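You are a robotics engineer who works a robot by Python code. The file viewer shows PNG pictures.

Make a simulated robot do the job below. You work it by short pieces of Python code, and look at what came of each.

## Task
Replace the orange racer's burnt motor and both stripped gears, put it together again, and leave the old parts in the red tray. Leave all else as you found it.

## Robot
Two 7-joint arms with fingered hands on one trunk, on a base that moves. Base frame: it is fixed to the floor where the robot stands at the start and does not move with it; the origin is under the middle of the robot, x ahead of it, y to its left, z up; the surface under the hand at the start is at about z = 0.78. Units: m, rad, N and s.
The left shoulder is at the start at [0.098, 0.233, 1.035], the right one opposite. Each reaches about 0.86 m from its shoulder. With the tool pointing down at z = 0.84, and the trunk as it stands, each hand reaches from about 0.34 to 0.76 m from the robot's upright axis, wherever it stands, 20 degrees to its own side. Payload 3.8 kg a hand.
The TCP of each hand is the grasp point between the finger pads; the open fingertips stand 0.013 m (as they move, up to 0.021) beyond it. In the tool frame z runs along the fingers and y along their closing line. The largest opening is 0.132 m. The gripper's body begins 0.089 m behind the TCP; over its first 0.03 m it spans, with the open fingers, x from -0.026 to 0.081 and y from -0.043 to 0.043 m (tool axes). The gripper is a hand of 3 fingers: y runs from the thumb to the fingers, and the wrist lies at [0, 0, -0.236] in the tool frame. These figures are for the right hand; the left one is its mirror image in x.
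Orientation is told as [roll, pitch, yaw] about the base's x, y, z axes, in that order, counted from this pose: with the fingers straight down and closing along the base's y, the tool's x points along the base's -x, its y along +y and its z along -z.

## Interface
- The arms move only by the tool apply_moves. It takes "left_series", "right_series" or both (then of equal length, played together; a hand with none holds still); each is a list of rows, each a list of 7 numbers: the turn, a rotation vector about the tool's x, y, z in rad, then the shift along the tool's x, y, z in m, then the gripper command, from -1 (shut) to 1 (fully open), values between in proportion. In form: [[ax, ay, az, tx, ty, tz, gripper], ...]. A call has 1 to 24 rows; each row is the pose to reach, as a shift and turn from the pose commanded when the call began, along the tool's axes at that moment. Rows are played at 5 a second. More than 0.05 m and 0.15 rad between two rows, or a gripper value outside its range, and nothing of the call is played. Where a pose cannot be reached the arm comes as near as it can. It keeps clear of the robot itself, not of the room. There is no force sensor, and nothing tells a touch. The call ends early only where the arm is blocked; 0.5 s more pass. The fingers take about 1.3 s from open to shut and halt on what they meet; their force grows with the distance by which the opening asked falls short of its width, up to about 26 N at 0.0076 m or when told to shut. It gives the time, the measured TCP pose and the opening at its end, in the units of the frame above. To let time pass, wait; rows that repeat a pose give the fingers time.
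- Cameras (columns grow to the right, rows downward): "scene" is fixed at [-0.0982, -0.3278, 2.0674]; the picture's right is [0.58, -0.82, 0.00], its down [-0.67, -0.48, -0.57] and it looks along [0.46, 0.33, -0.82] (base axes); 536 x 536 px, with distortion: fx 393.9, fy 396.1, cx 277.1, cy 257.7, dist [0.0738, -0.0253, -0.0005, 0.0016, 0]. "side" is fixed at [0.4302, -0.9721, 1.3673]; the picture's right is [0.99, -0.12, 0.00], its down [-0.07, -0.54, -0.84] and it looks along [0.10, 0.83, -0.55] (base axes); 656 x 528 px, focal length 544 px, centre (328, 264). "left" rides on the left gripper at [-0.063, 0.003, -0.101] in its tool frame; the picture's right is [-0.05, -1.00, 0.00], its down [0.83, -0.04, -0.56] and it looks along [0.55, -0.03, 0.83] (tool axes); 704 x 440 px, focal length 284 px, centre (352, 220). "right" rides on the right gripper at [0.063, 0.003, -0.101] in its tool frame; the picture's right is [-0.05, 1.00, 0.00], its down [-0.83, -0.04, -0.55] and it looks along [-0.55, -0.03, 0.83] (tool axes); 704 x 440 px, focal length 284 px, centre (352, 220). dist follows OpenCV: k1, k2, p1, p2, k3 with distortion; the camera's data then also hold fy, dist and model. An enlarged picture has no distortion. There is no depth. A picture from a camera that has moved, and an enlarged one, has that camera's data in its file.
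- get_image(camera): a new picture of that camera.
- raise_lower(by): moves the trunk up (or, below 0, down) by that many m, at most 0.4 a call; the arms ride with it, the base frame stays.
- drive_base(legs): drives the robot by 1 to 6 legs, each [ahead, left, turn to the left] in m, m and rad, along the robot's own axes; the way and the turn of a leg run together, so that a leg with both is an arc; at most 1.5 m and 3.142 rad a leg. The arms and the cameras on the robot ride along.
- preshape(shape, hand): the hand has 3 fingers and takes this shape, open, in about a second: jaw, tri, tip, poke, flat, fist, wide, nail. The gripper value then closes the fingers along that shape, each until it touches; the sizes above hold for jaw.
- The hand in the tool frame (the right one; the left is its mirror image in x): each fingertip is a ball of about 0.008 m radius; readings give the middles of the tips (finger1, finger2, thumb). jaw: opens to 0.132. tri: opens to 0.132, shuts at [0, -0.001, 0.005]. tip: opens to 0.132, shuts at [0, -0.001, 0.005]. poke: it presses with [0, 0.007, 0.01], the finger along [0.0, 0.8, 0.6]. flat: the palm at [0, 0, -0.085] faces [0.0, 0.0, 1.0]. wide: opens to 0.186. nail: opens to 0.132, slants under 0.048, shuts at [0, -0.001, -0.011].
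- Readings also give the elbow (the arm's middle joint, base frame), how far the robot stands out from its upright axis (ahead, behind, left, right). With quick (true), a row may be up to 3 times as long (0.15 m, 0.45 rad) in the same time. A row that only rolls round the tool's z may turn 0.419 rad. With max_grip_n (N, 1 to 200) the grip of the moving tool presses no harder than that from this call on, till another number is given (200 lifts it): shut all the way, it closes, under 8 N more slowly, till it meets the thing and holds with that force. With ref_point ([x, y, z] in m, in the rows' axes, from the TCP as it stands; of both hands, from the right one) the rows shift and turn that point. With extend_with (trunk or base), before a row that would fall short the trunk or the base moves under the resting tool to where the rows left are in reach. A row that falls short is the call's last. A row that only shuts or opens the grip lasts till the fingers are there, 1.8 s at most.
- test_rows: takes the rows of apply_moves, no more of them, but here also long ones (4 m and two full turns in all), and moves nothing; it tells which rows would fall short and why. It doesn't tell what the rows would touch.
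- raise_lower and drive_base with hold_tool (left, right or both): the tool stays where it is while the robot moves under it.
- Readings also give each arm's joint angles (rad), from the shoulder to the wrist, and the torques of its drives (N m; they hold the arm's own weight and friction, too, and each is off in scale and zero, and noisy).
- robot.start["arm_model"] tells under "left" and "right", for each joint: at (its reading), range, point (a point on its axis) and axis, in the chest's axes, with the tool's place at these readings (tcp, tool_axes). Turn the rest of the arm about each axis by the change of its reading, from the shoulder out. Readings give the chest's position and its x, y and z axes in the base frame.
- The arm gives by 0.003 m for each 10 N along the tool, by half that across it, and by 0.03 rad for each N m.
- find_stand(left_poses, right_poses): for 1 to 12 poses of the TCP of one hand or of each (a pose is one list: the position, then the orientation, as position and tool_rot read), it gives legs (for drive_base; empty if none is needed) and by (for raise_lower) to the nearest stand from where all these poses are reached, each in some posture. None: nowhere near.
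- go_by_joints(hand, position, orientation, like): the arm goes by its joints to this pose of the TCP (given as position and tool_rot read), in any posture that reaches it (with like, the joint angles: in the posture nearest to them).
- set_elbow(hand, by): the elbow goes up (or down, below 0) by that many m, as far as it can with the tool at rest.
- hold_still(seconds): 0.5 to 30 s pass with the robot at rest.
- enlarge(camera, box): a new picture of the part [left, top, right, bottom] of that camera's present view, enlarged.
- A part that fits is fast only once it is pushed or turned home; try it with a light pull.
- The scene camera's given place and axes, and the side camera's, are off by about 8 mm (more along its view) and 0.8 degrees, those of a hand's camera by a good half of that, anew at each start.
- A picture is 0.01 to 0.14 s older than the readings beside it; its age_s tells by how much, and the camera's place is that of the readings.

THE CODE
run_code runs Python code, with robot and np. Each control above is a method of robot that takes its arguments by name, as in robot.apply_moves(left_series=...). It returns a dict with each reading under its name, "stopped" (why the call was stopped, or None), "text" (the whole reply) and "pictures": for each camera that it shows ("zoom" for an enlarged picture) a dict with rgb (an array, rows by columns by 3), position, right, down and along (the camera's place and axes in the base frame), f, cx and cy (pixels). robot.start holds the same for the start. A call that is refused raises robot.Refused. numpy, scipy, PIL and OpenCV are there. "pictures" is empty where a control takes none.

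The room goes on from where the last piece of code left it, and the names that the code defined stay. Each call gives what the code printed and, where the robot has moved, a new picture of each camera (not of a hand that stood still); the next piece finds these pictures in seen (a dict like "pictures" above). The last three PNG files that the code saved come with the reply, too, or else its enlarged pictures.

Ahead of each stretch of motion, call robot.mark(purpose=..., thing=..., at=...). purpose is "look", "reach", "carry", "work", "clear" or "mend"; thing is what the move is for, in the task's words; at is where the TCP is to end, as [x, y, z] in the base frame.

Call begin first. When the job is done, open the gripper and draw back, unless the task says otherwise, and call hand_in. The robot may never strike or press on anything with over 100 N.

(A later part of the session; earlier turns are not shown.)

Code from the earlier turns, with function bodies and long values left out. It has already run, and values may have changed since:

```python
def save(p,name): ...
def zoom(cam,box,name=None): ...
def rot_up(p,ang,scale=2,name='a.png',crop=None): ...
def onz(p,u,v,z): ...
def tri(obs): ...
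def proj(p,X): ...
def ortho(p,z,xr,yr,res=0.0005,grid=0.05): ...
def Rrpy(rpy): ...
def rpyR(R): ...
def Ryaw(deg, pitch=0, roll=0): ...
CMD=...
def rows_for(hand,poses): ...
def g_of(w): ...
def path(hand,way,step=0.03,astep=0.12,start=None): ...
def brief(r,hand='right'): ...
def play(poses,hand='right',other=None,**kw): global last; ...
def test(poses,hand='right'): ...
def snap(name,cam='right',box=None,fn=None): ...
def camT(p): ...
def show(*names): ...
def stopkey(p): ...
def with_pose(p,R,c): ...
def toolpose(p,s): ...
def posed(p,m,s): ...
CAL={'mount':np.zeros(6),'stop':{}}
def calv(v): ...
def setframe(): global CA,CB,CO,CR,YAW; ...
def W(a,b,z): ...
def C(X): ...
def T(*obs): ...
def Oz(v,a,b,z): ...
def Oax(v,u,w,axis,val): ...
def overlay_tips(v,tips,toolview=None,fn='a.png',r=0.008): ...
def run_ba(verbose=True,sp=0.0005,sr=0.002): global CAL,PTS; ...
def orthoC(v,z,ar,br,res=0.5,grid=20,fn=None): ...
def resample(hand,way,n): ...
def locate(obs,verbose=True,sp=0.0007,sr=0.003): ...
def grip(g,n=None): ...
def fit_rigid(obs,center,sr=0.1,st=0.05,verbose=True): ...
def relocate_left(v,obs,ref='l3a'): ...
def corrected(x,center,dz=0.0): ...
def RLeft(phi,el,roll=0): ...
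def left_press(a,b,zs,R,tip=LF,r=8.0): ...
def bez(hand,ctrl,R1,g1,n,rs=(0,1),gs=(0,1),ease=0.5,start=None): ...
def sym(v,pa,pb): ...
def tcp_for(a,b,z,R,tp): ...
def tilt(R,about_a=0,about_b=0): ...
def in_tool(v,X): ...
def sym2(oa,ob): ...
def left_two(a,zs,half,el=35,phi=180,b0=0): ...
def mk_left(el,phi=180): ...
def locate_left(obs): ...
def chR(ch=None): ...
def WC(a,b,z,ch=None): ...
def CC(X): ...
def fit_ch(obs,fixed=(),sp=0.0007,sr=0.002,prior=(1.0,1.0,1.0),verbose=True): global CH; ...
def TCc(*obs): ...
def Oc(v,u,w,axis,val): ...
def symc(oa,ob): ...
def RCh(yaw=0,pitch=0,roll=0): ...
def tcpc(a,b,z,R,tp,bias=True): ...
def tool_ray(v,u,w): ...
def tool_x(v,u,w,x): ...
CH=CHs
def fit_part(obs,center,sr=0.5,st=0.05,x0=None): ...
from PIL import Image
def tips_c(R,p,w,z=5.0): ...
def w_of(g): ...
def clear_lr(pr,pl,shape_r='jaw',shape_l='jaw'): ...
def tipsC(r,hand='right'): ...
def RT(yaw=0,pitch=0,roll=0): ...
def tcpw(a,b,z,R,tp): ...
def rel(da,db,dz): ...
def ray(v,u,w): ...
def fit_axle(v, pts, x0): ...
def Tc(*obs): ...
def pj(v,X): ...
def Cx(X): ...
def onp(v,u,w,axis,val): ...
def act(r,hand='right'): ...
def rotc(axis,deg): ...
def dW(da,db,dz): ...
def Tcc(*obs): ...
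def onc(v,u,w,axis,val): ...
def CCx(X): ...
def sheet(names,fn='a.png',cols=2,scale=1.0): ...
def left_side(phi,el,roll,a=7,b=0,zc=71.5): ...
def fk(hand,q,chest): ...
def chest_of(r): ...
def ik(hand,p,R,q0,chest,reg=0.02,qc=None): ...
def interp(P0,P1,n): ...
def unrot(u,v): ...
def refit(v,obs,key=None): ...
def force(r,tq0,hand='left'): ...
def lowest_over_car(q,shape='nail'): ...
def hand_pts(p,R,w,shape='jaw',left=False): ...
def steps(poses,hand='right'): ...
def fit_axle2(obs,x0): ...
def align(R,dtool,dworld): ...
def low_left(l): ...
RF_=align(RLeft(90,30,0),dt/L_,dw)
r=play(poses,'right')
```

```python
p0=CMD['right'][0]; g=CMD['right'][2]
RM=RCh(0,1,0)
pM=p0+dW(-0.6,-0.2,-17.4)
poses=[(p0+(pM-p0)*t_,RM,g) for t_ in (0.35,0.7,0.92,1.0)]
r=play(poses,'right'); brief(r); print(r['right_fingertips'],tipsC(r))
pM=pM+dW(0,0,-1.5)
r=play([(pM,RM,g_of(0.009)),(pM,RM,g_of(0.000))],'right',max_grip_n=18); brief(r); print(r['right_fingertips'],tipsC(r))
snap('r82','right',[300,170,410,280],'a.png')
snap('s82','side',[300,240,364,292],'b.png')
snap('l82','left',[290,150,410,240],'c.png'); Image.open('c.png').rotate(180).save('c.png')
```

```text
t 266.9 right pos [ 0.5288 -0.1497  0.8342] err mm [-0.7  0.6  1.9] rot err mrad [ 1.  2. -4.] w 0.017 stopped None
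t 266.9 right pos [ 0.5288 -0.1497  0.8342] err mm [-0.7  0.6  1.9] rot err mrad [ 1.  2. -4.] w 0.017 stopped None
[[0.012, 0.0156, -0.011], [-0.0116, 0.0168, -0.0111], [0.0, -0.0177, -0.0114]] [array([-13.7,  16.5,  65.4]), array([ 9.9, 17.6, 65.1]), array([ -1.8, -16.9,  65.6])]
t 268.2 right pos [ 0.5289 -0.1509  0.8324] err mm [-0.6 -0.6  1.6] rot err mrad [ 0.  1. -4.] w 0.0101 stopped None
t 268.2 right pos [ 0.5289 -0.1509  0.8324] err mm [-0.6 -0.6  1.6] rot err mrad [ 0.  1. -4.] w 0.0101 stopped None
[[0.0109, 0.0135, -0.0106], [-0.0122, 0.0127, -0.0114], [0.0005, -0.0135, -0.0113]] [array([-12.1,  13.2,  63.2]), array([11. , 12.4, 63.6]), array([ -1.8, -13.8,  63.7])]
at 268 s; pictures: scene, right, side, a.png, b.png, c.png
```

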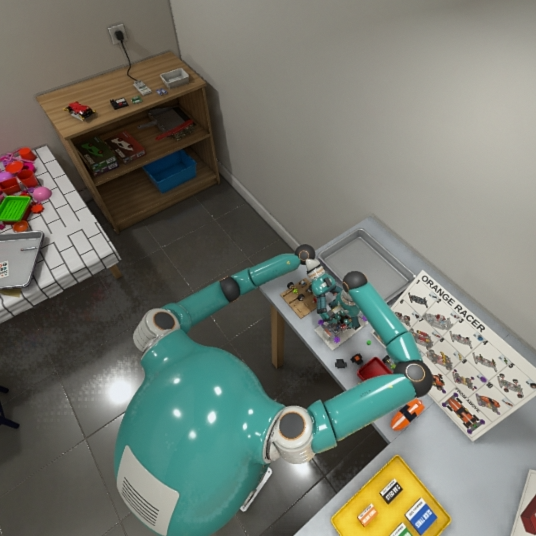

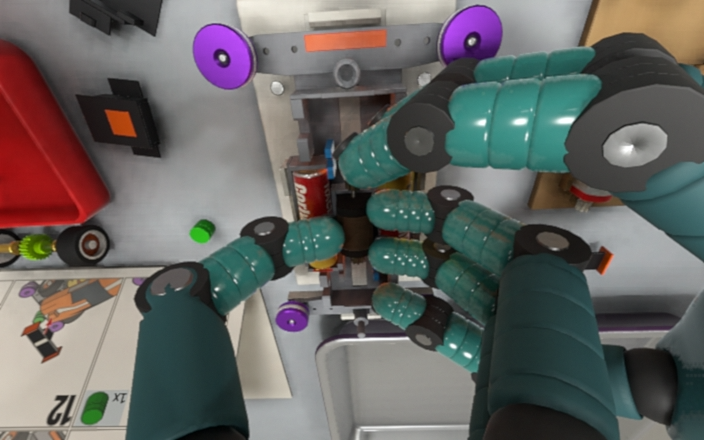

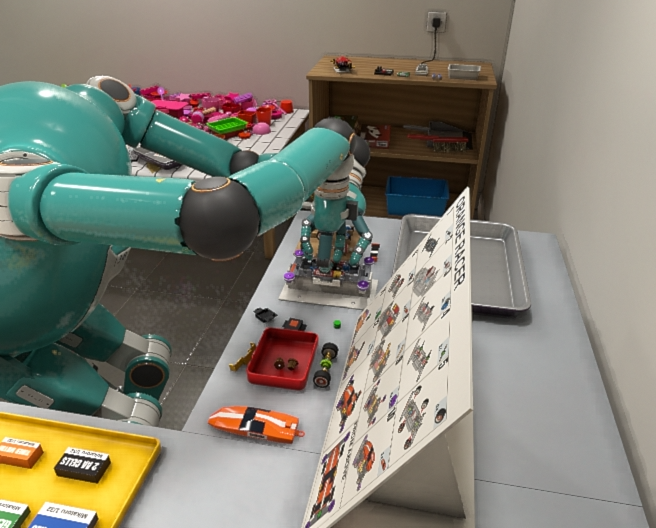

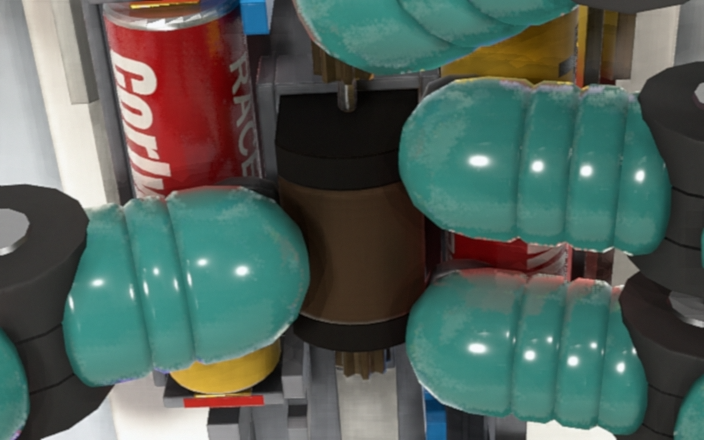

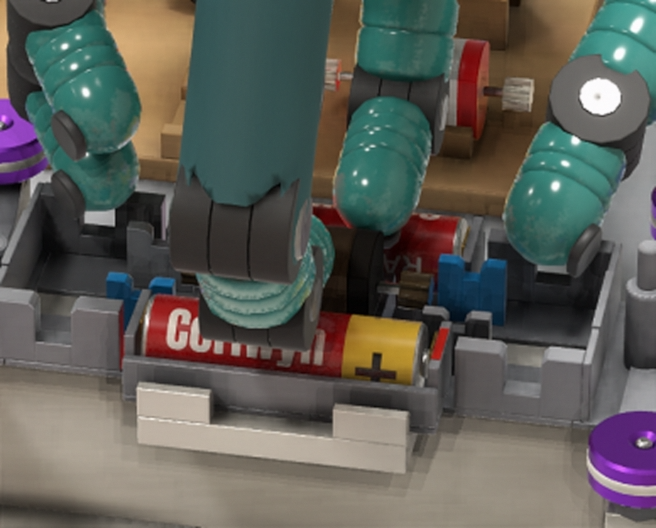

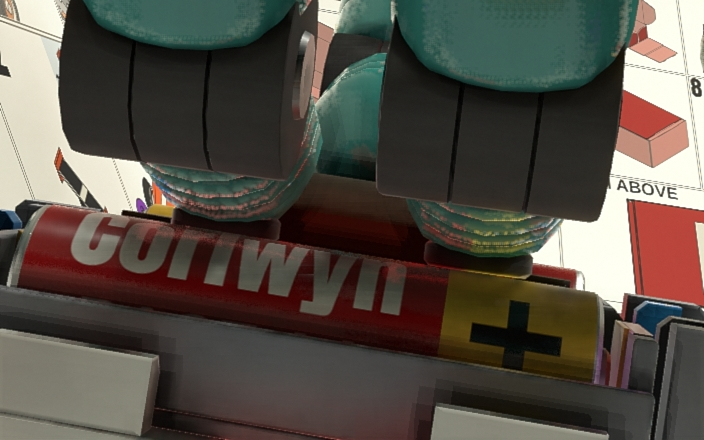

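```python
MOT_POSE=[act(r)[0].copy(),RM.copy(),CH.copy()]
g=CMD['right'][2]
robot.mark(purpose='work',thing='pull the burnt motor out',at=[float(x_) for x_ in pM+dW(0,0,14)])
r=play([(pM+dW(0,0,d),RM,g) for d in (2,3.5,5,7,10,14)],'right'); brief(r); brief(r,'left'); print(r['right_fingertips'],tipsC(r))
snap('r83','right',[300,170,410,280],'a.png')
snap('s83','side',[300,240,364,292],'b.png')
snap('l83','left',[290,150,410,240],'c.png'); Image.open('c.png').rotate(180).save('c.png')
```

```text
t 269.9 right pos [ 0.53   -0.1505  0.8458] err mm [ 0.5 -0.2  1. ] rot err mrad [ 1.  2. -4.] w 0.0066 stopped None
t 269.9 right pos [ 0.53   -0.1505  0.8458] err mm [ 0.5 -0.2  1. ] rot err mrad [ 1.  2. -4.] w 0.0066 stopped None
t 269.9 left pos [ 0.5367 -0.1326  0.8476] err mm [0.7 0.7 4.3] rot err mrad [-5. -2.  3.] w 0.0662 stopped None
[[0.0115, 0.0116, -0.01], [-0.012, 0.0118, -0.0093], [0.0001, -0.014, -0.0116]] [array([-11.8,  12.1,  76. ]), array([11.7, 12.2, 74.9]), array([ -0.5, -13.6,  77.4])]
at 270 s; pictures: scene, right, side, a.png, b.png, c.png
```

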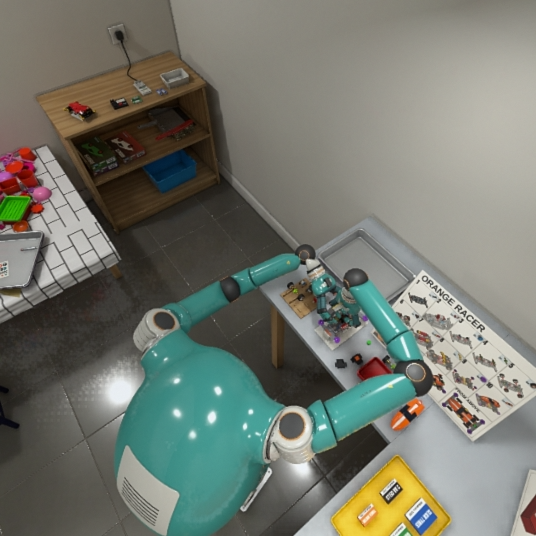

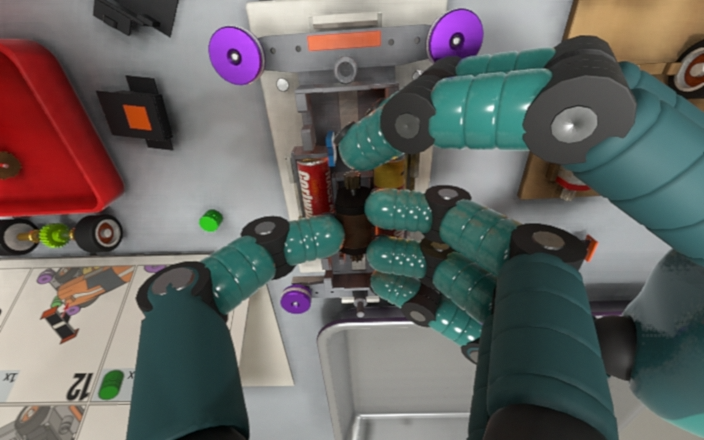

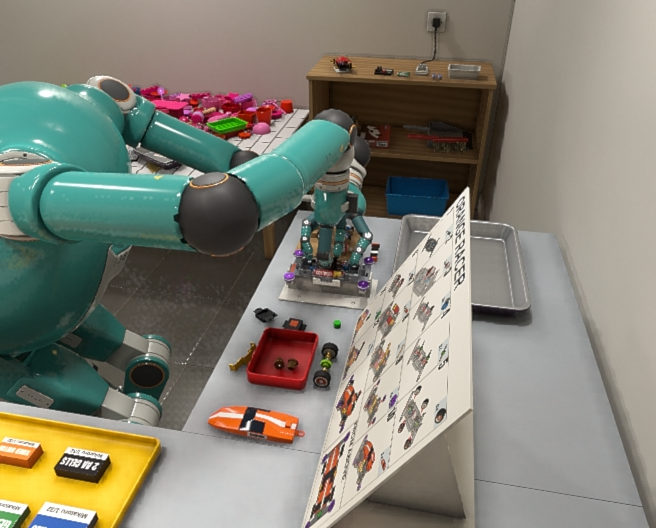

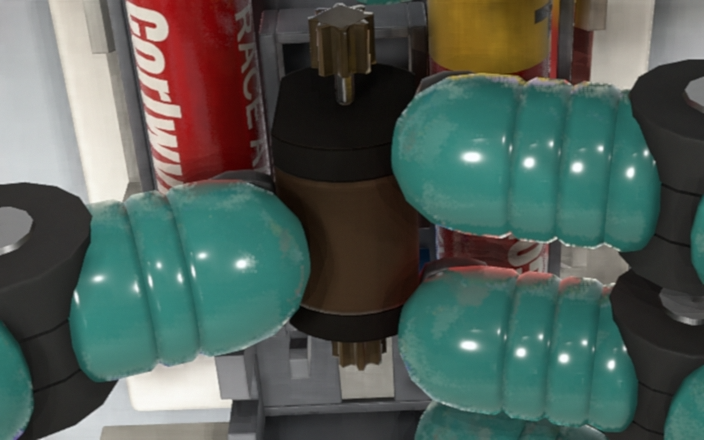

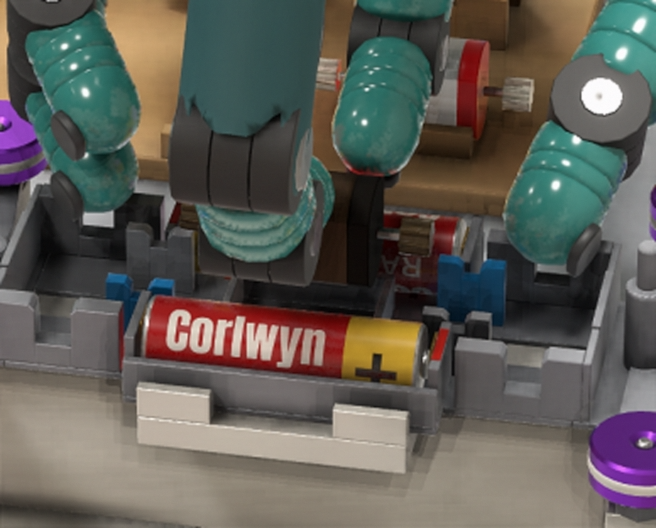

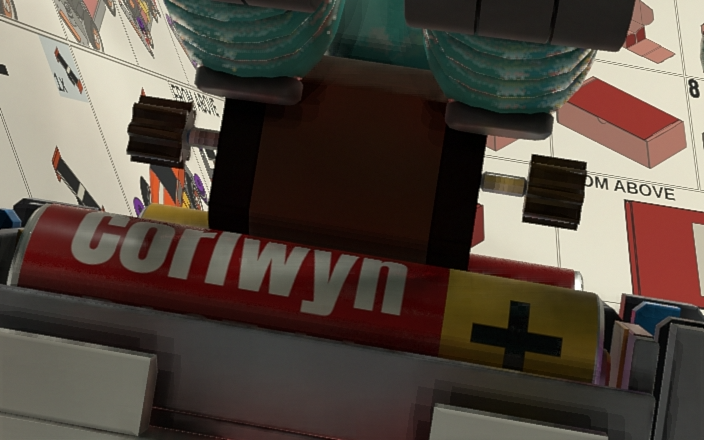

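```python
pts={'inner corner A':(('r72c',495,202),('s72c',247,153),('c72c',153,205)),'inner corner B':(('r72c',489,354),('s72c',328,209),('c72c',229,203)),
'outer A top':(('r72c',189,117),('s72c',113,197),('c72c',163,293)),'outer B top':(('r72c',213,287),('s72c',193,255),('c72c',244,291)),
'wing A outer':(('r72c',200,50),('s72c',95,172),('c72c',140,292)),'wing A inner':(('r72c',356,111),('s72c',161,137),('c72c',135,241)),
'wing B outer':(('r72c',237,349),('s72c',230,272),('c72c',271,286)),'wing B inner':(('r72c',366,387),('s72c',296,229),('c72c',266,236))}
UP={}
for k,o_ in pts.items():
    try: UP[k]=Tc(*o_); print(k,UP[k])
    except Exception as e: print(k,'ERR',e)
```

```text
inner corner A (array([-94.2, -76.6,   0.9]), [0.4, 0.32, 0.5])
inner corner B (array([-74.6, -90.2,   0.6]), [0.54, 0.45, 0.7])
outer A top (array([-112.3, -102.1,    8. ]), [0.8, 0.41, 0.86])
outer B top (array([ -92.8, -116.1,    7.6]), [0.21, 0.11, 0.3])
wing A outer (array([-117.8,  -96.5,    7.7]), [0.37, 0.4, 0.63])
wing A inner (array([-108.7,  -83.4,    7.6]), [0.36, 0.31, 0.45])
wing B outer (array([ -84.7, -119.7,    7.6]), [0.22, 0.2, 0.24])
wing B inner (array([ -75.8, -106.4,    7.9]), [0.88, 0.68, 1.11])
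at 270 s; pictures: none, as the robot has not moved
```

```python
p0=CMD['right'][0]; g=CMD['right'][2]
ptray=W(-32,-196,16.0)
poses=bez('right',[p0+dW(0,0,42),W(-10,-95,125),W(-32,-196,95),ptray],RT(0,0,0),g,23,rs=(0.2,0.8))
Lp=CMD['left'][0]; gl=CMD['left'][2]
LPARK=(W(-225,170,140),RT(-15,-10,0),g_of(0.04))
l1=[CMD['left']]*3+[(Lp+dW(0,1,6),RF_,gl),(Lp+dW(0,5,15),RF_,gl)]
lposes=l1+bez('left',[Lp+dW(0,35,70),W(-100,160,170),LPARK[0]],LPARK[1],LPARK[2],18,rs=(0.08,1.0),gs=(0.3,0.9),ease=0.4,start=l1[-1])
for q,l in zip(poses,lposes):
    Pn,rn=hand_pts(l[0],l[1],w_of(l[2]),'jaw',True)
    print(np.round(C(q[0])),np.round(C(l[0])),clear_lr(q,l,'nail')[0],round((Pn[:,2]-rn).min()))
print(steps(poses),steps(lposes,'left'))
t=robot.test_rows(left_series=rows_for('left',lposes),right_series=rows_for('right',poses)); print(t['text'][:300])
```

```text
[-1. -1. 71.] [-0. 18. 63.] 8.7 43
[-2. -4. 78.] [-0. 18. 63.] 10.9 43
[ -2. -10.  85.] [-0. 18. 63.] 14.9 43
[ -3. -18.  91.] [-0. 19. 69.] 16.1 49
[ -4. -28.  96.] [-0. 23. 78.] 15.5 58
[ -6. -39.  99.] [-1. 29. 88.] 20.2 67
[ -7. -51. 102.] [-4. 37. 98.] 33.6 79
[ -9. -64. 103.] [-10.  47. 107.] 52.1 86
[-11. -77. 104.] [-18.  58. 116.] 63.6 92
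[-13. -91. 103.] [-29.  70. 124.] 78.1 99
[ -15. -105.  101.] [-41.  82. 131.] 97.6 104
[ -18. -119.   98.] [-54.  95. 137.] 119.7 110
[ -20. -132.   94.] [-69. 107. 142.] 142.4 114
[ -22. -144.   89.] [-86. 118. 146.] 166.6 118
[ -24. -156.   83.] [-102.  129.  149.] 191.2 122
[ -26. -167.   75.] [-120.  139.  150.] 214.9 125
[ -28. -176.   67.] [-137.  147.  151.] 236.4 127
[ -29. -183.   58.] [-154.  154.  150.] 256.6 128
[ -30. -189.   48.] [-171.  160.  149.] 275.0 129
[ -31. -193.   39.] [-187.  164.  147.] 289.9 129
[ -32. -195.   30.] [-201.  167.  145.] 303.7 128
[ -32. -196.   22.] [-214.  169.  142.] 313.5 127
[ -32. -196.   16.] [-225.  170.  140.] 321.5 125
(np.float64(0.014154645656886468), np.float64(0.001274958333582968)) (np.float64(0.020149332632208094), np.float64(0.13379641301730422))
every row is in reach
left fingertips at the last pose, as now bent (base frame): [[0.4, 0.107, 0.919], [0.38, 0.119, 0.915], [0.346, 0.043, 0.914]]
right fingertips at the last pose, as now bent (base frame): [[0.434, -0.313, 0.807], [0.456, -0.32, 0.807], [0.437, -0.341, 0.808]]
at 270 s; pictures: scene, side
```

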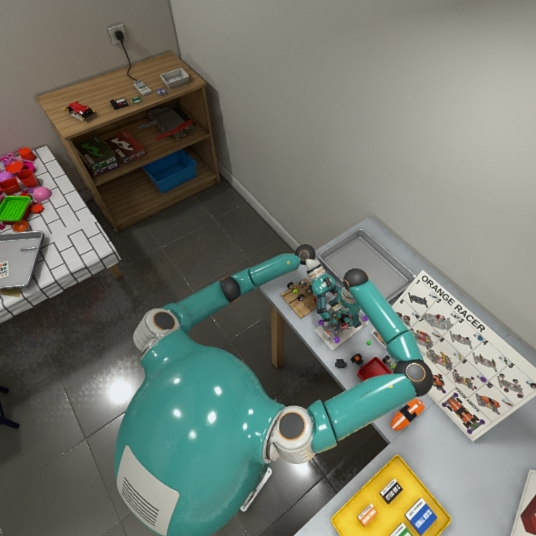

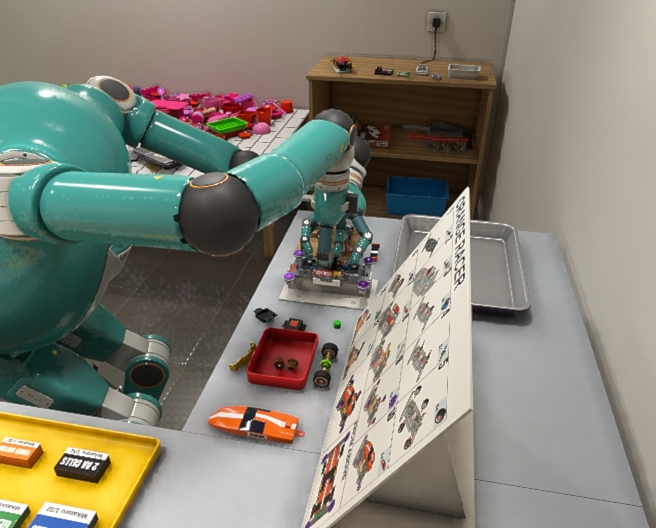

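```python
robot.mark(purpose='carry',thing='burnt motor to the red tray',at=[float(x_) for x_ in ptray])
r=play(poses,'right',other=lposes); brief(r); brief(r,'left'); print(r['right_fingertips'],r['left_joint angles'])
snap('r84','right',[220,100,490,320],'a.png')
snap('s84','side',[280,225,385,305],'b.png')
snap('c84','scene',[315,300,370,355],'c.png')
```

```text
t 274.9 right pos [ 0.4411 -0.3278  0.7981] err mm [-0.3  0.2  2.1] rot err mrad [-2.  2.  0.] w 0.0064 stopped None
t 274.9 right pos [ 0.4411 -0.3278  0.7981] err mm [-0.3  0.2  2.1] rot err mrad [-2.  2.  0.] w 0.0064 stopped None
t 274.9 left pos [0.3677 0.0802 0.9201] err mm [0.5 1.2 0.1] rot err mrad [-6. -3. -2.] w 0.0409 stopped None
[[0.0121, 0.013, -0.0098], [-0.0116, 0.0134, -0.0103], [-0.0002, -0.0134, -0.0118]] [2.084, 1.021, -0.93, 2.346, -1.36, 1.754, -0.318]
at 275 s; pictures: scene, right, left, side, a.png, b.png, c.png
```

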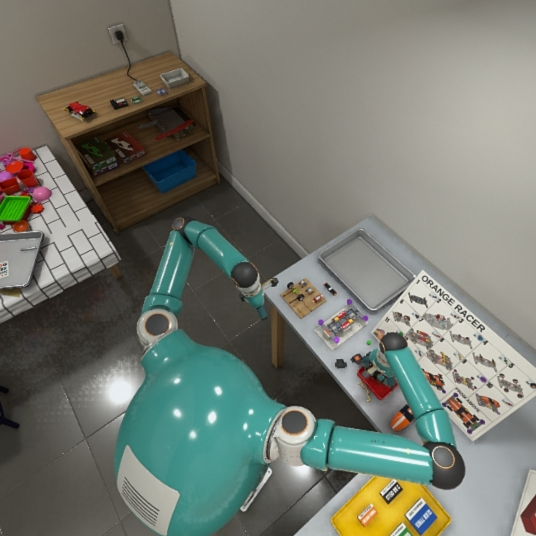

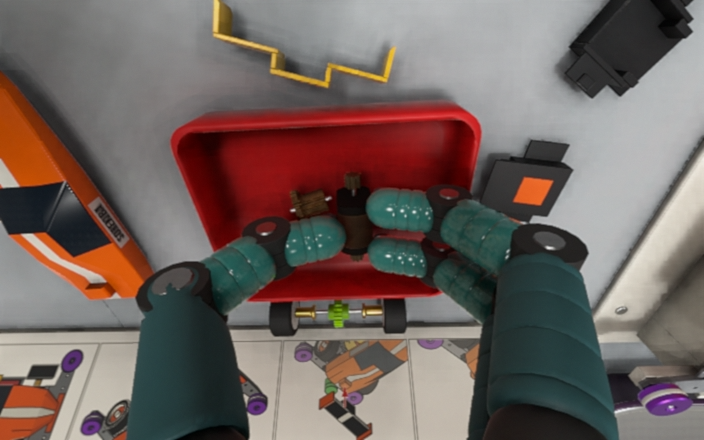

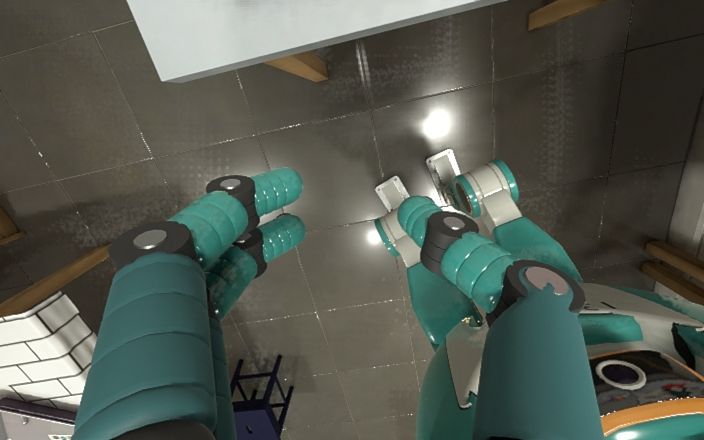

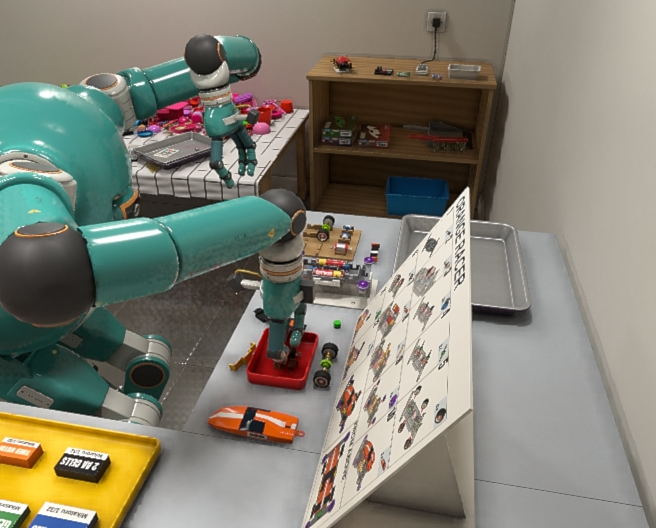

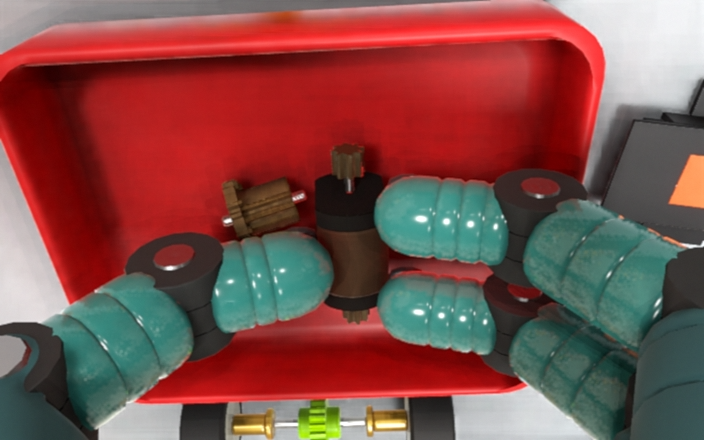

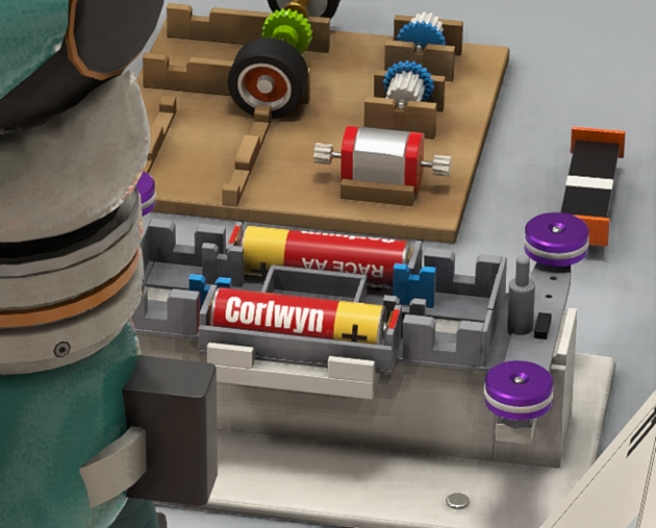

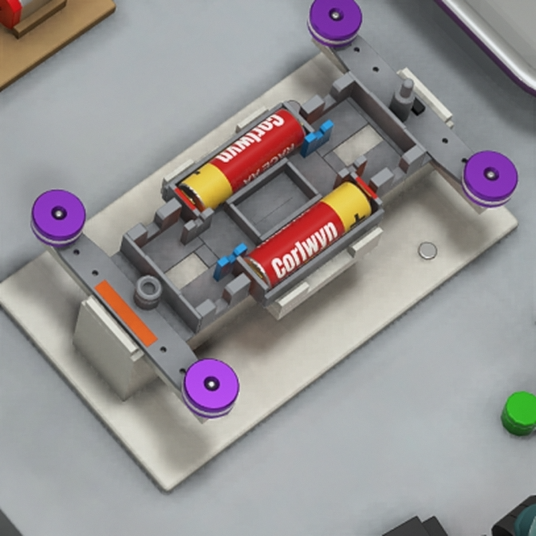

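```python
print('new motor',Tc(('s80c',488,363),('r55d',150,372)),Tc(('s80c',147,329),('r55d',237,99)),Tc(('s80c',412,356),('r55d',163,317)))
p0=CMD['right'][0]; Rc=CMD['right'][1]
robot.mark(purpose='clear',thing='burnt motor in the red tray',at=[float(x_) for x_ in p0+dW(0,0,25)])
r=play([(p0+dW(0,0,-1.5),Rc,CMD['right'][2]),(p0+dW(0,0,-1.5),Rc,g_of(0.018))],'right'); print(r['right_fingertips'])
RMN=RT(0,0,0)
pMN=W(-0.3,130.3,17.0)
phov=pMN+dW(0,0,22)
first=[(p0+dW(0,0,d),Rc,g_of(0.018)) for d in (3,10,20)]
poses=first+bez('right',[p0+dW(0,0,95),W(-10,-30,125),W(0,132,125),phov],RMN,g_of(0.018),19,start=first[-1])
print([lowest_over_car(q) for q in poses],steps(poses),min(clear_lr(q,CMD['left'],'nail')[0] for q in poses))
assert min(x_ for x_ in [lowest_over_car(q) for q in poses] if x_)>75
robot.mark(purpose='reach',thing='new motor',at=[float(x_) for x_ in pMN])
r=play(poses,'right',max_grip_n=8); brief(r); print(r['right_fingertips'])
snap('r85','right',[290,130,420,280],'a.png')
snap('s85','side',[310,215,375,267],'b.png')
snap('s85b','side',[235,315,345,400],'c.png')
```

```text
new motor (array([ 22.3, 130.4,  16.1]), [0.04, 0.04]) (array([-23.1, 130.1,  16.4]), [0.14, 0.14]) (array([ 12.5, 128.9,  17. ]), [0.07, 0.07])
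t 276.2 right pos [ 0.4411 -0.3293  0.7951] err mm [-0.3 -1.3  0.6] rot err mrad [-2.  2.  0.] w 0.0179 stopped None
[[0.0121, 0.017, -0.01], [-0.0122, 0.017, -0.0096], [-0.0001, -0.0194, -0.0123]]
[None, None, None, None, None, None, None, None, None, 120.5, 109.7, 112.0, 112.8, 112.1, 109.9, 105.9, 103.6, 105.7, None, None, None, None] (np.float64(0.02578335709631985), np.float64(1.231581224200982e-19)) 102.1
t 281.1 right pos [ 0.5692 -0.0262  0.8205] err mm [-0.4  0.1  1.5] rot err mrad [-2.  2.  0.] w 0.0179 stopped None
t 281.1 right pos [ 0.5692 -0.0262  0.8205] err mm [-0.4  0.1  1.5] rot err mrad [-2.  2.  0.] w 0.0179 stopped None
[[0.0121, 0.0169, -0.0111], [-0.0113, 0.0173, -0.011], [-0.0006, -0.0178, -0.0115]]
at 281 s; pictures: scene, right, side, a.png, b.png, c.png
```

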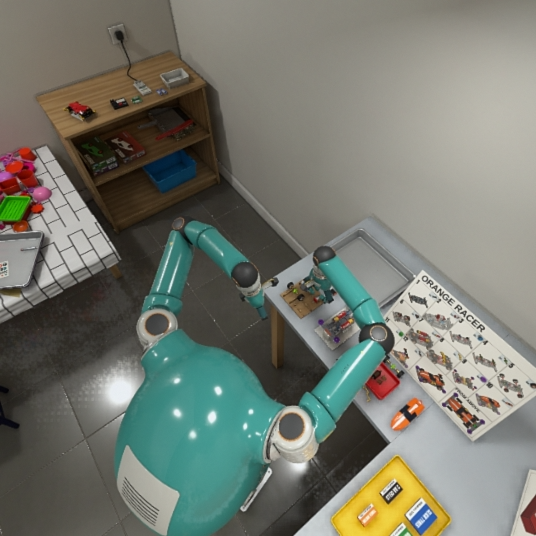

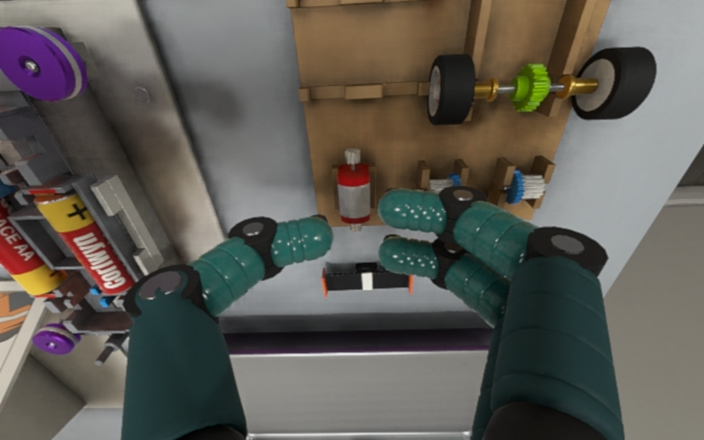

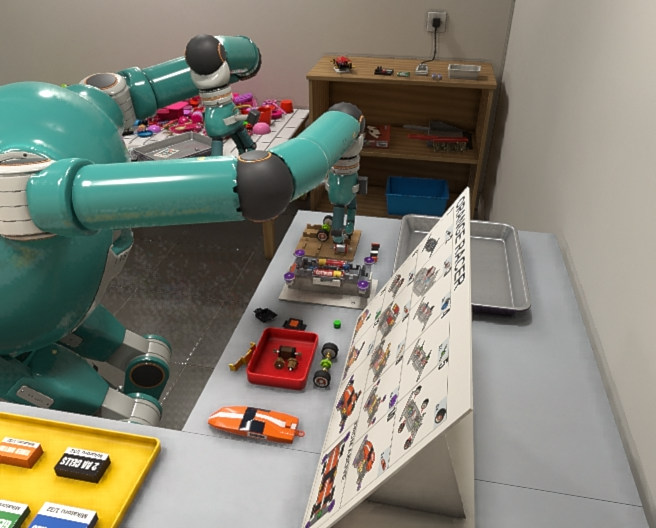

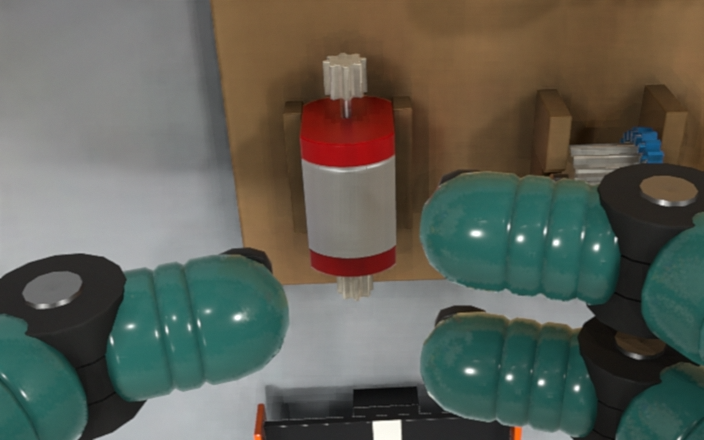

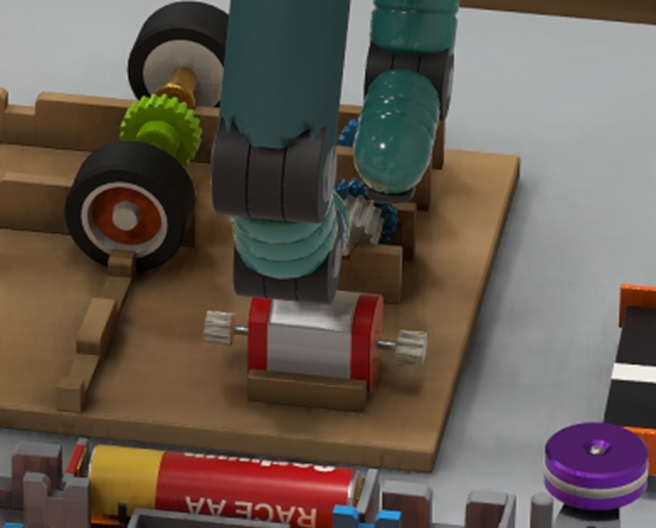

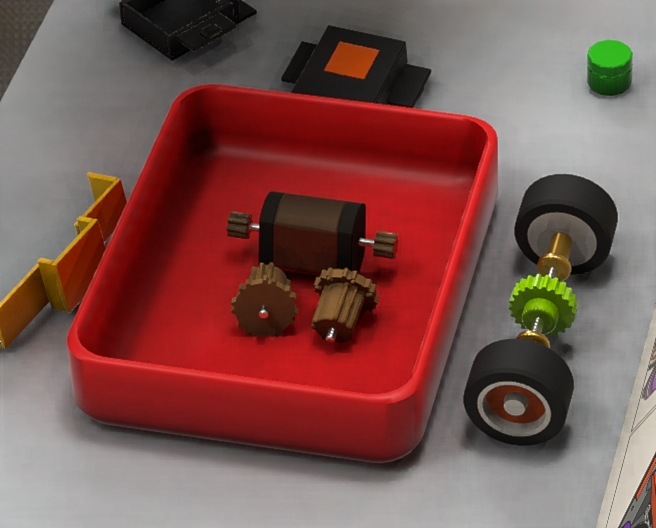

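```python
print(onp('r85',344,60,2,16.3),onp('r85',346,116,2,16.3),onp('r85',349,143,2,26.3),onp('r85',353,276,2,26.3),[onp('r85',u,v,2,23) for u,v in [(302,160),(394,155),(310,250),(396,246)]])
print(Tc(('r85',346,116),('s85',249,330)),Tc(('r85',302,158),('s85',267,320)),Tc(('r85',310,250),('s85',352,327)))
pa,Ra=act(r); print([np.round(Cx(pa+Ra@np.array(t_)),1) for t_ in r['right_fingertips']],np.round(Cx(pa),1))
```

```text
[-23.3 130.2  16.3] [-13.8 130.1  16.3] [-13.7 130.6  26.3] [ 11.3 130.1  26.3] [array([ -9.5, 122.8,  23. ]), array([ -9.7, 137.6,  23. ]), array([  7.8, 122.9,  23. ]), array([  7.7, 137.7,  23. ])]
(array([-14.1, 130. ,  16.7]), [0.15, 0.15]) (array([ -9.7, 123. ,  23.4]), [0.35, 0.35]) (array([  7.7, 123. ,  23.7]), [0.32, 0.32])
[array([-12.8, 147.2,  51.6]), array([ 10.6, 147.6,  51.5]), array([ -0.1, 112.5,  52. ])] [ -0.7 130.3  40.5]
at 281 s; pictures: none, as the robot has not moved
```

```python
p0=CMD['right'][0]; g=CMD['right'][2]
pMN=p0+dW(-0.3,0,-22.6)
poses=[(p0+(pMN-p0)*t_,RMN,g) for t_ in (0.3,0.65,0.9,1.0)]+[(pMN,RMN,g_of(0.001))]
r=play(poses,'right',max_grip_n=10); brief(r); pa,Ra=act(r); print(r['right_fingertips'],np.round(Cx(pa),1))
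snap('r86','right',[300,170,410,280],'a.png')
robot.mark(purpose='carry',thing='new motor to its seat in the chassis',at=[float(x_) for x_ in WC(0,0,54)])
r=play([(pMN+dW(0,0,d),RMN,g_of(0.001)) for d in (3,8,15,24)],'right'); brief(r); print(r['right_fingertips'])
snap('r87','right',[300,170,410,280],'b.png')
snap('s87','side',[310,215,375,267],'c.png')
```

```text
t 283.4 right pos [ 0.5689 -0.026   0.7981] err mm [-0.4  0.2  1.7] rot err mrad [-2.  2.  0.] w 0.0077 stopped None
t 283.4 right pos [ 0.5689 -0.026   0.7981] err mm [-0.4  0.2  1.7] rot err mrad [-2.  2.  0.] w 0.0077 stopped None
[[0.0117, 0.0123, -0.0109], [-0.0118, 0.0121, -0.0117], [-0.0002, -0.0149, -0.0118]] [ -1.1 130.4  18.1]
t 284.7 right pos [ 0.5698 -0.0254  0.8217] err mm [0.5 0.8 1.3] rot err mrad [-1.  1.  0.] w 0.0075 stopped None
t 284.7 right pos [ 0.5698 -0.0254  0.8217] err mm [0.5 0.8 1.3] rot err mrad [-1.  1.  0.] w 0.0075 stopped None
[[0.0122, 0.0104, -0.0114], [-0.0121, 0.0112, -0.0111], [0.0001, -0.0141, -0.0105]]
at 285 s; pictures: scene, right, side, a.png, b.png, c.png
```

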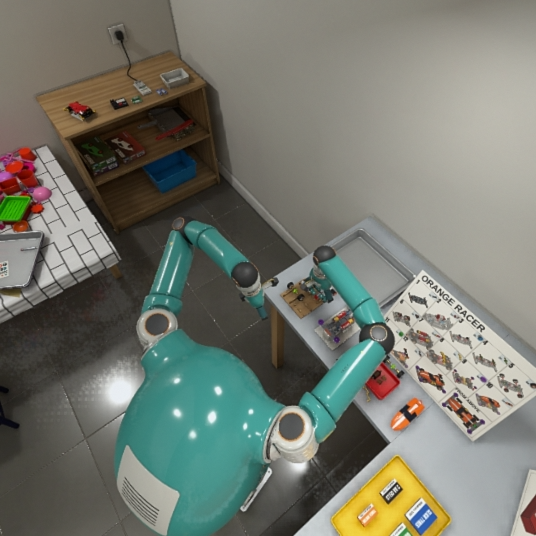

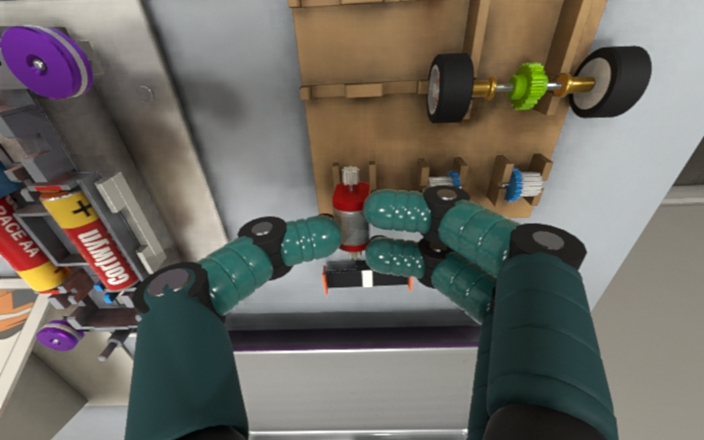

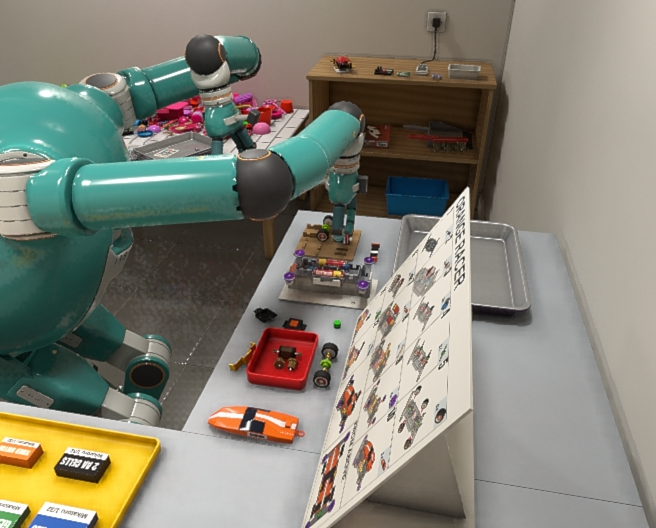

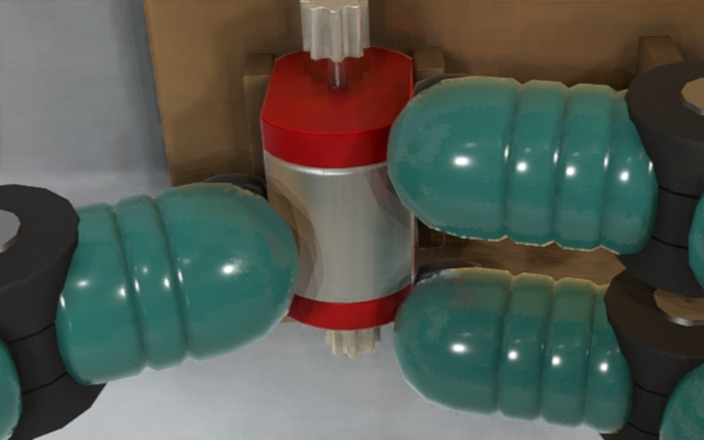

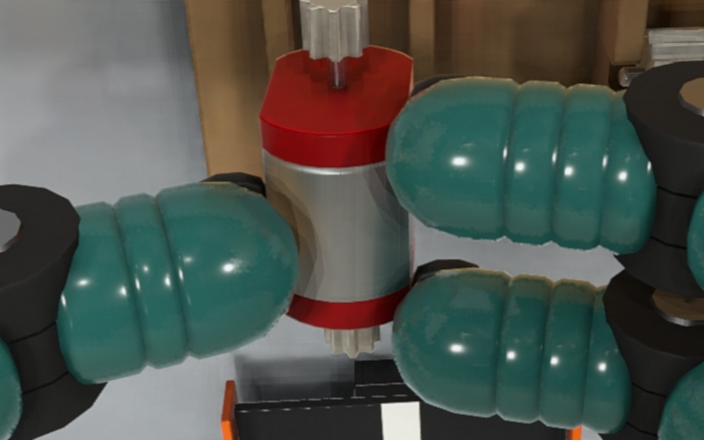

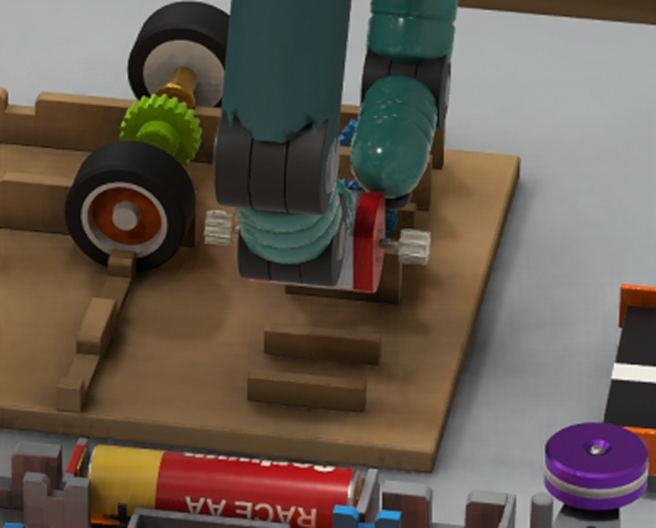

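```python
snap('r87w','right',[290,150,420,280],None)
snap('s87c','side',[295,240,375,305],'c.png')
RM=RCh(0,0,0)
MOT_IN=np.array([-0.1,-0.3,1.6])
phov=tcpc(0,0,68,RM,MOT_IN)
p0=CMD['right'][0]; g=CMD['right'][2]
poses=bez('right',[p0+dW(0,0,62),W(0,5,125),phov],RM,g,13)
print([(tuple(np.round(C(q[0])).astype(int).tolist())) for q in poses])
r=play(poses,'right'); brief(r); print(r['right_fingertips'])
snap('r88','right',[290,150,420,280],'a.png')
snap('s88','side',[308,246,356,286],'b.png')
snap('r88c','right',[200,0,500,110],'c.png')
```

```text
[(-1, 130, 49), (-1, 126, 59), (0, 119, 70), (0, 109, 80), (0, 95, 89), (0, 80, 96), (0, 64, 100), (0, 47, 101), (0, 31, 100), (0, 17, 95), (0, 7, 87), (0, 2, 77), (0, 0, 69)]
t 287.8 right pos [ 0.5294 -0.1506  0.8501] err mm [-1.   0.1  1. ] rot err mrad [-2.  2.  2.] w 0.0072 stopped None
t 287.8 right pos [ 0.5294 -0.1506  0.8501] err mm [-1.   0.1  1. ] rot err mrad [-2.  2.  2.] w 0.0072 stopped None
[[0.0125, 0.0115, -0.0098], [-0.0119, 0.0115, -0.0101], [-0.0003, -0.014, -0.0118]]
at 288 s; pictures: scene, right, side, a.png, b.png, c.png
```

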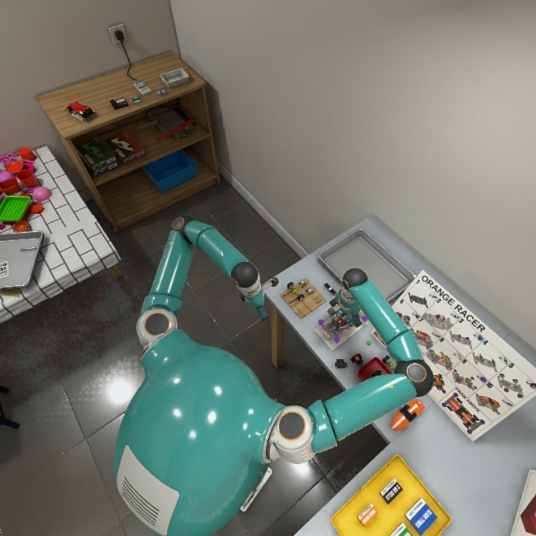

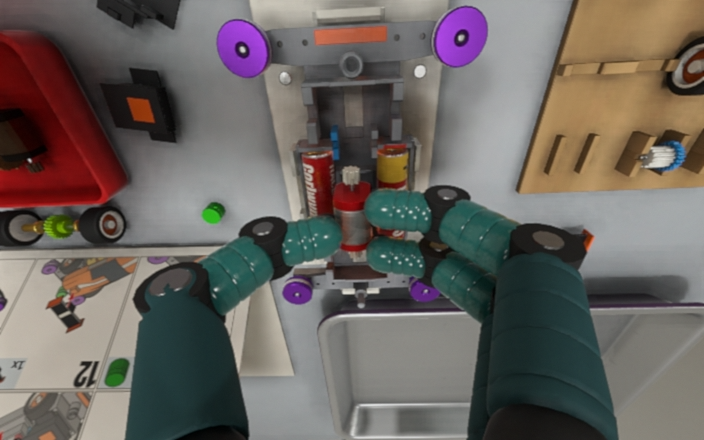

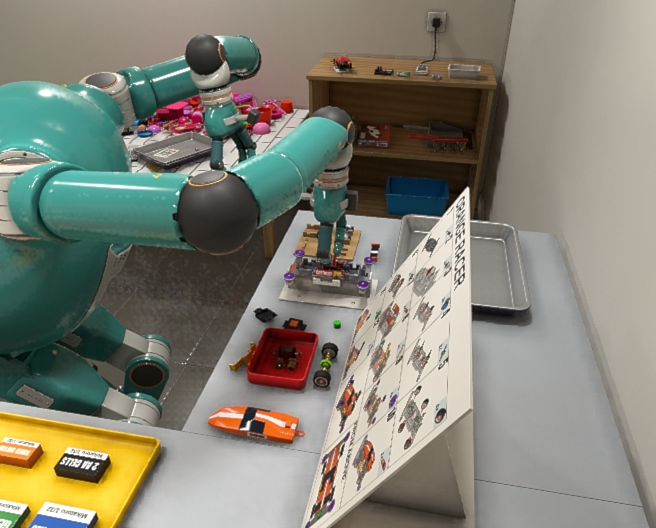

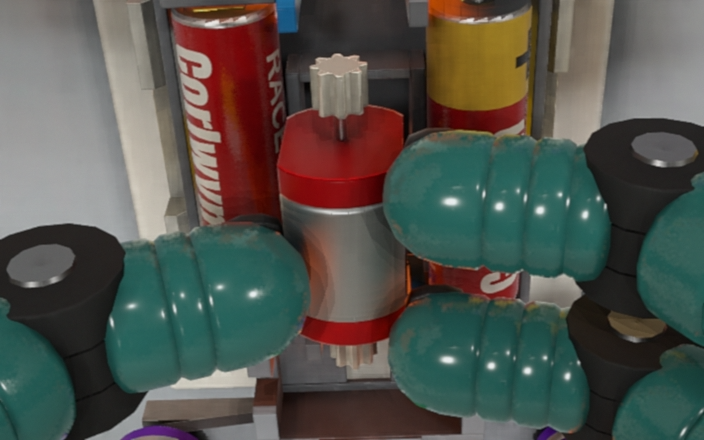

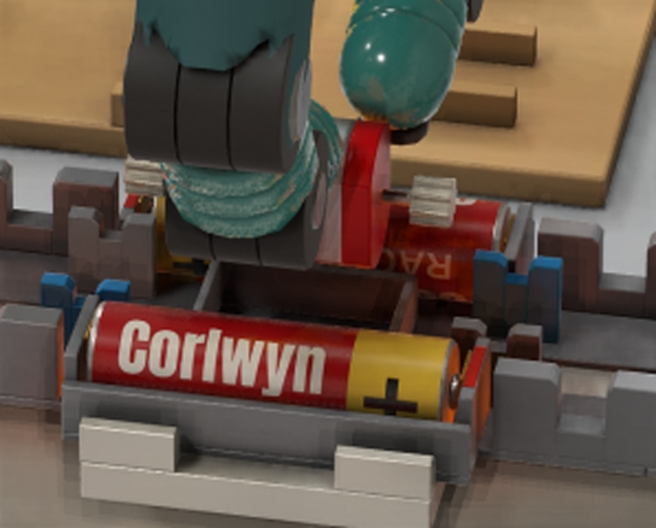

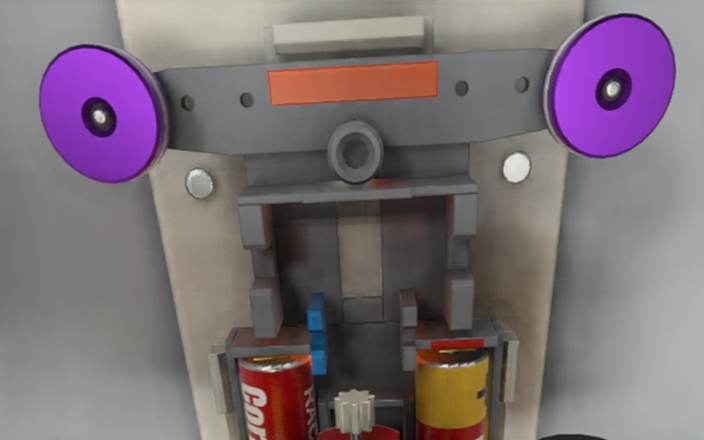

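```python
snap('r88d','right',[270,265,450,320],'a.png')
```

```text
at 288 s; pictures: a.png
```

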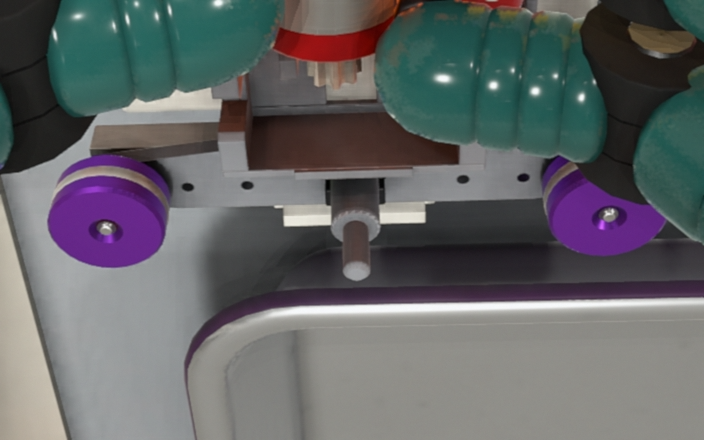

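```python
fit_ch([('r88c','FR',99,116),('r88c','FL',612,88),('r88d','RR',106,229),('r88d','RL',610,215),('r88c',(-67,-27,43.3),187,103),('r88c',(-67,-18,43.3),247,100),('r88c',(-67,18,43.3),461,88),('r88c',(-67,27,43.3),522,84),('r88d',(61,0,66.8),356,270),('r88d',(67,-27,43.3),188,187),('r88d',(67,-18,43.3),247,185),('r88d',(67,18,43.3),463,179),('r88d',(67,27,43.3),523,177)],fixed=[('r88c','scrFR',201,183),('r88c','scrFL',517,167)])
print('front pinion end',Tcc(('r88',339,65),('s88',127,177)))
print('rear shaft root/pinion end (b=0)',onc('s88',384,197,1,-0.3),onc('s88',455,203,1,-0.3),'front end',onc('s88',127,177,1,-0.3))
print('old motor same camera',onc('s80b',424,236,1,0),onc('s80b',503,243,1,0),onc('s80b',141,206,1,0),'brackets then',onc('s80b',514,196,1,8.7),onc('s80b',610,203,1,8.7),onc('s80b',33,220,1,-8.7),'now',onc('s88',476,255,1,8.7),onc('s88',562,261,1,8.7),onc('s88',42,277,1,-8.7))
print('hand cam: shaft root',onc('r88',341,140,2,68.5),'top front',onc('r88',343,180,2,78.5),'top rear',onc('r88',350,346,2,78.5),'cradle front',onc('r88',288,72,2,51.5),onc('r88',424,68,2,51.5))
print(np.round(CCx(act(r)[0]),1))
```

```text
chassis [ 0.28  0.36 -0.26] res [-1. -0.  2. -1.  0.  1. -1.  1.  5. -1. -2. -1.  1. -1. -5.  0.  1.  2.  6. -1.  0. -0.  0. -0. -6.  0. -4.  1.  4.  0.]
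  right rot mrad [0.  0.4 0.3] shift [-0.17 -0.61  0.7 ]
front pinion end (array([-23.7,  -1.7,  67.7]), [0.22, 0.22])
rear shaft root/pinion end (b=0) [11.5 -0.3 67.8] [21.3 -0.3 68.1] front end [-24.2  -0.3  66.6]
old motor same camera [12.2  0.  52.4] [22.1  0.  52.6] [-23.5   0.   52.3] brackets then [21.9  8.7 54. ] [34.   8.7 54.5] [-35.3  -8.7  54.2] now [22.9  8.7 54.2] [34.9  8.7 54.7] [-34.4  -8.7  54.3]
hand cam: shaft root [-13.8  -1.8  68.5] top front [-13.9  -1.5  78.5] top rear [11.1 -1.7 78.5] cradle front [-15.7  -9.2  51.5] [-15.4   9.6  51.5]
[-1.6 -0.7 70.1]
at 288 s; pictures: none, as the robot has not moved
```

```python
p0=CMD['right'][0]; g=CMD['right'][2]
poses=[(p0+dW(1.3,1.6,-2),RM,g),(p0+dW(1.3,1.6,-4.5),RM,g),(p0+dW(1.3,1.6,-6),RM,g)]
r=play(poses,'right'); brief(r); print(np.round(CCx(act(r)[0]),1))
snap('r89','right',[290,150,420,280],'a.png')
snap('s89','side',[308,246,356,286],'b.png')
```

```text
t 288.6 right pos [ 0.5315 -0.1477  0.8422] err mm [-0.6  1.9 -0.9] rot err mrad [-1.  3.  2.] w 0.0072 stopped None
t 288.6 right pos [ 0.5315 -0.1477  0.8422] err mm [-0.6  1.9 -0.9] rot err mrad [-1.  3.  2.] w 0.0072 stopped None
[-0.5  2.7 62.2]
at 289 s; pictures: scene, right, side, a.png, b.png
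```

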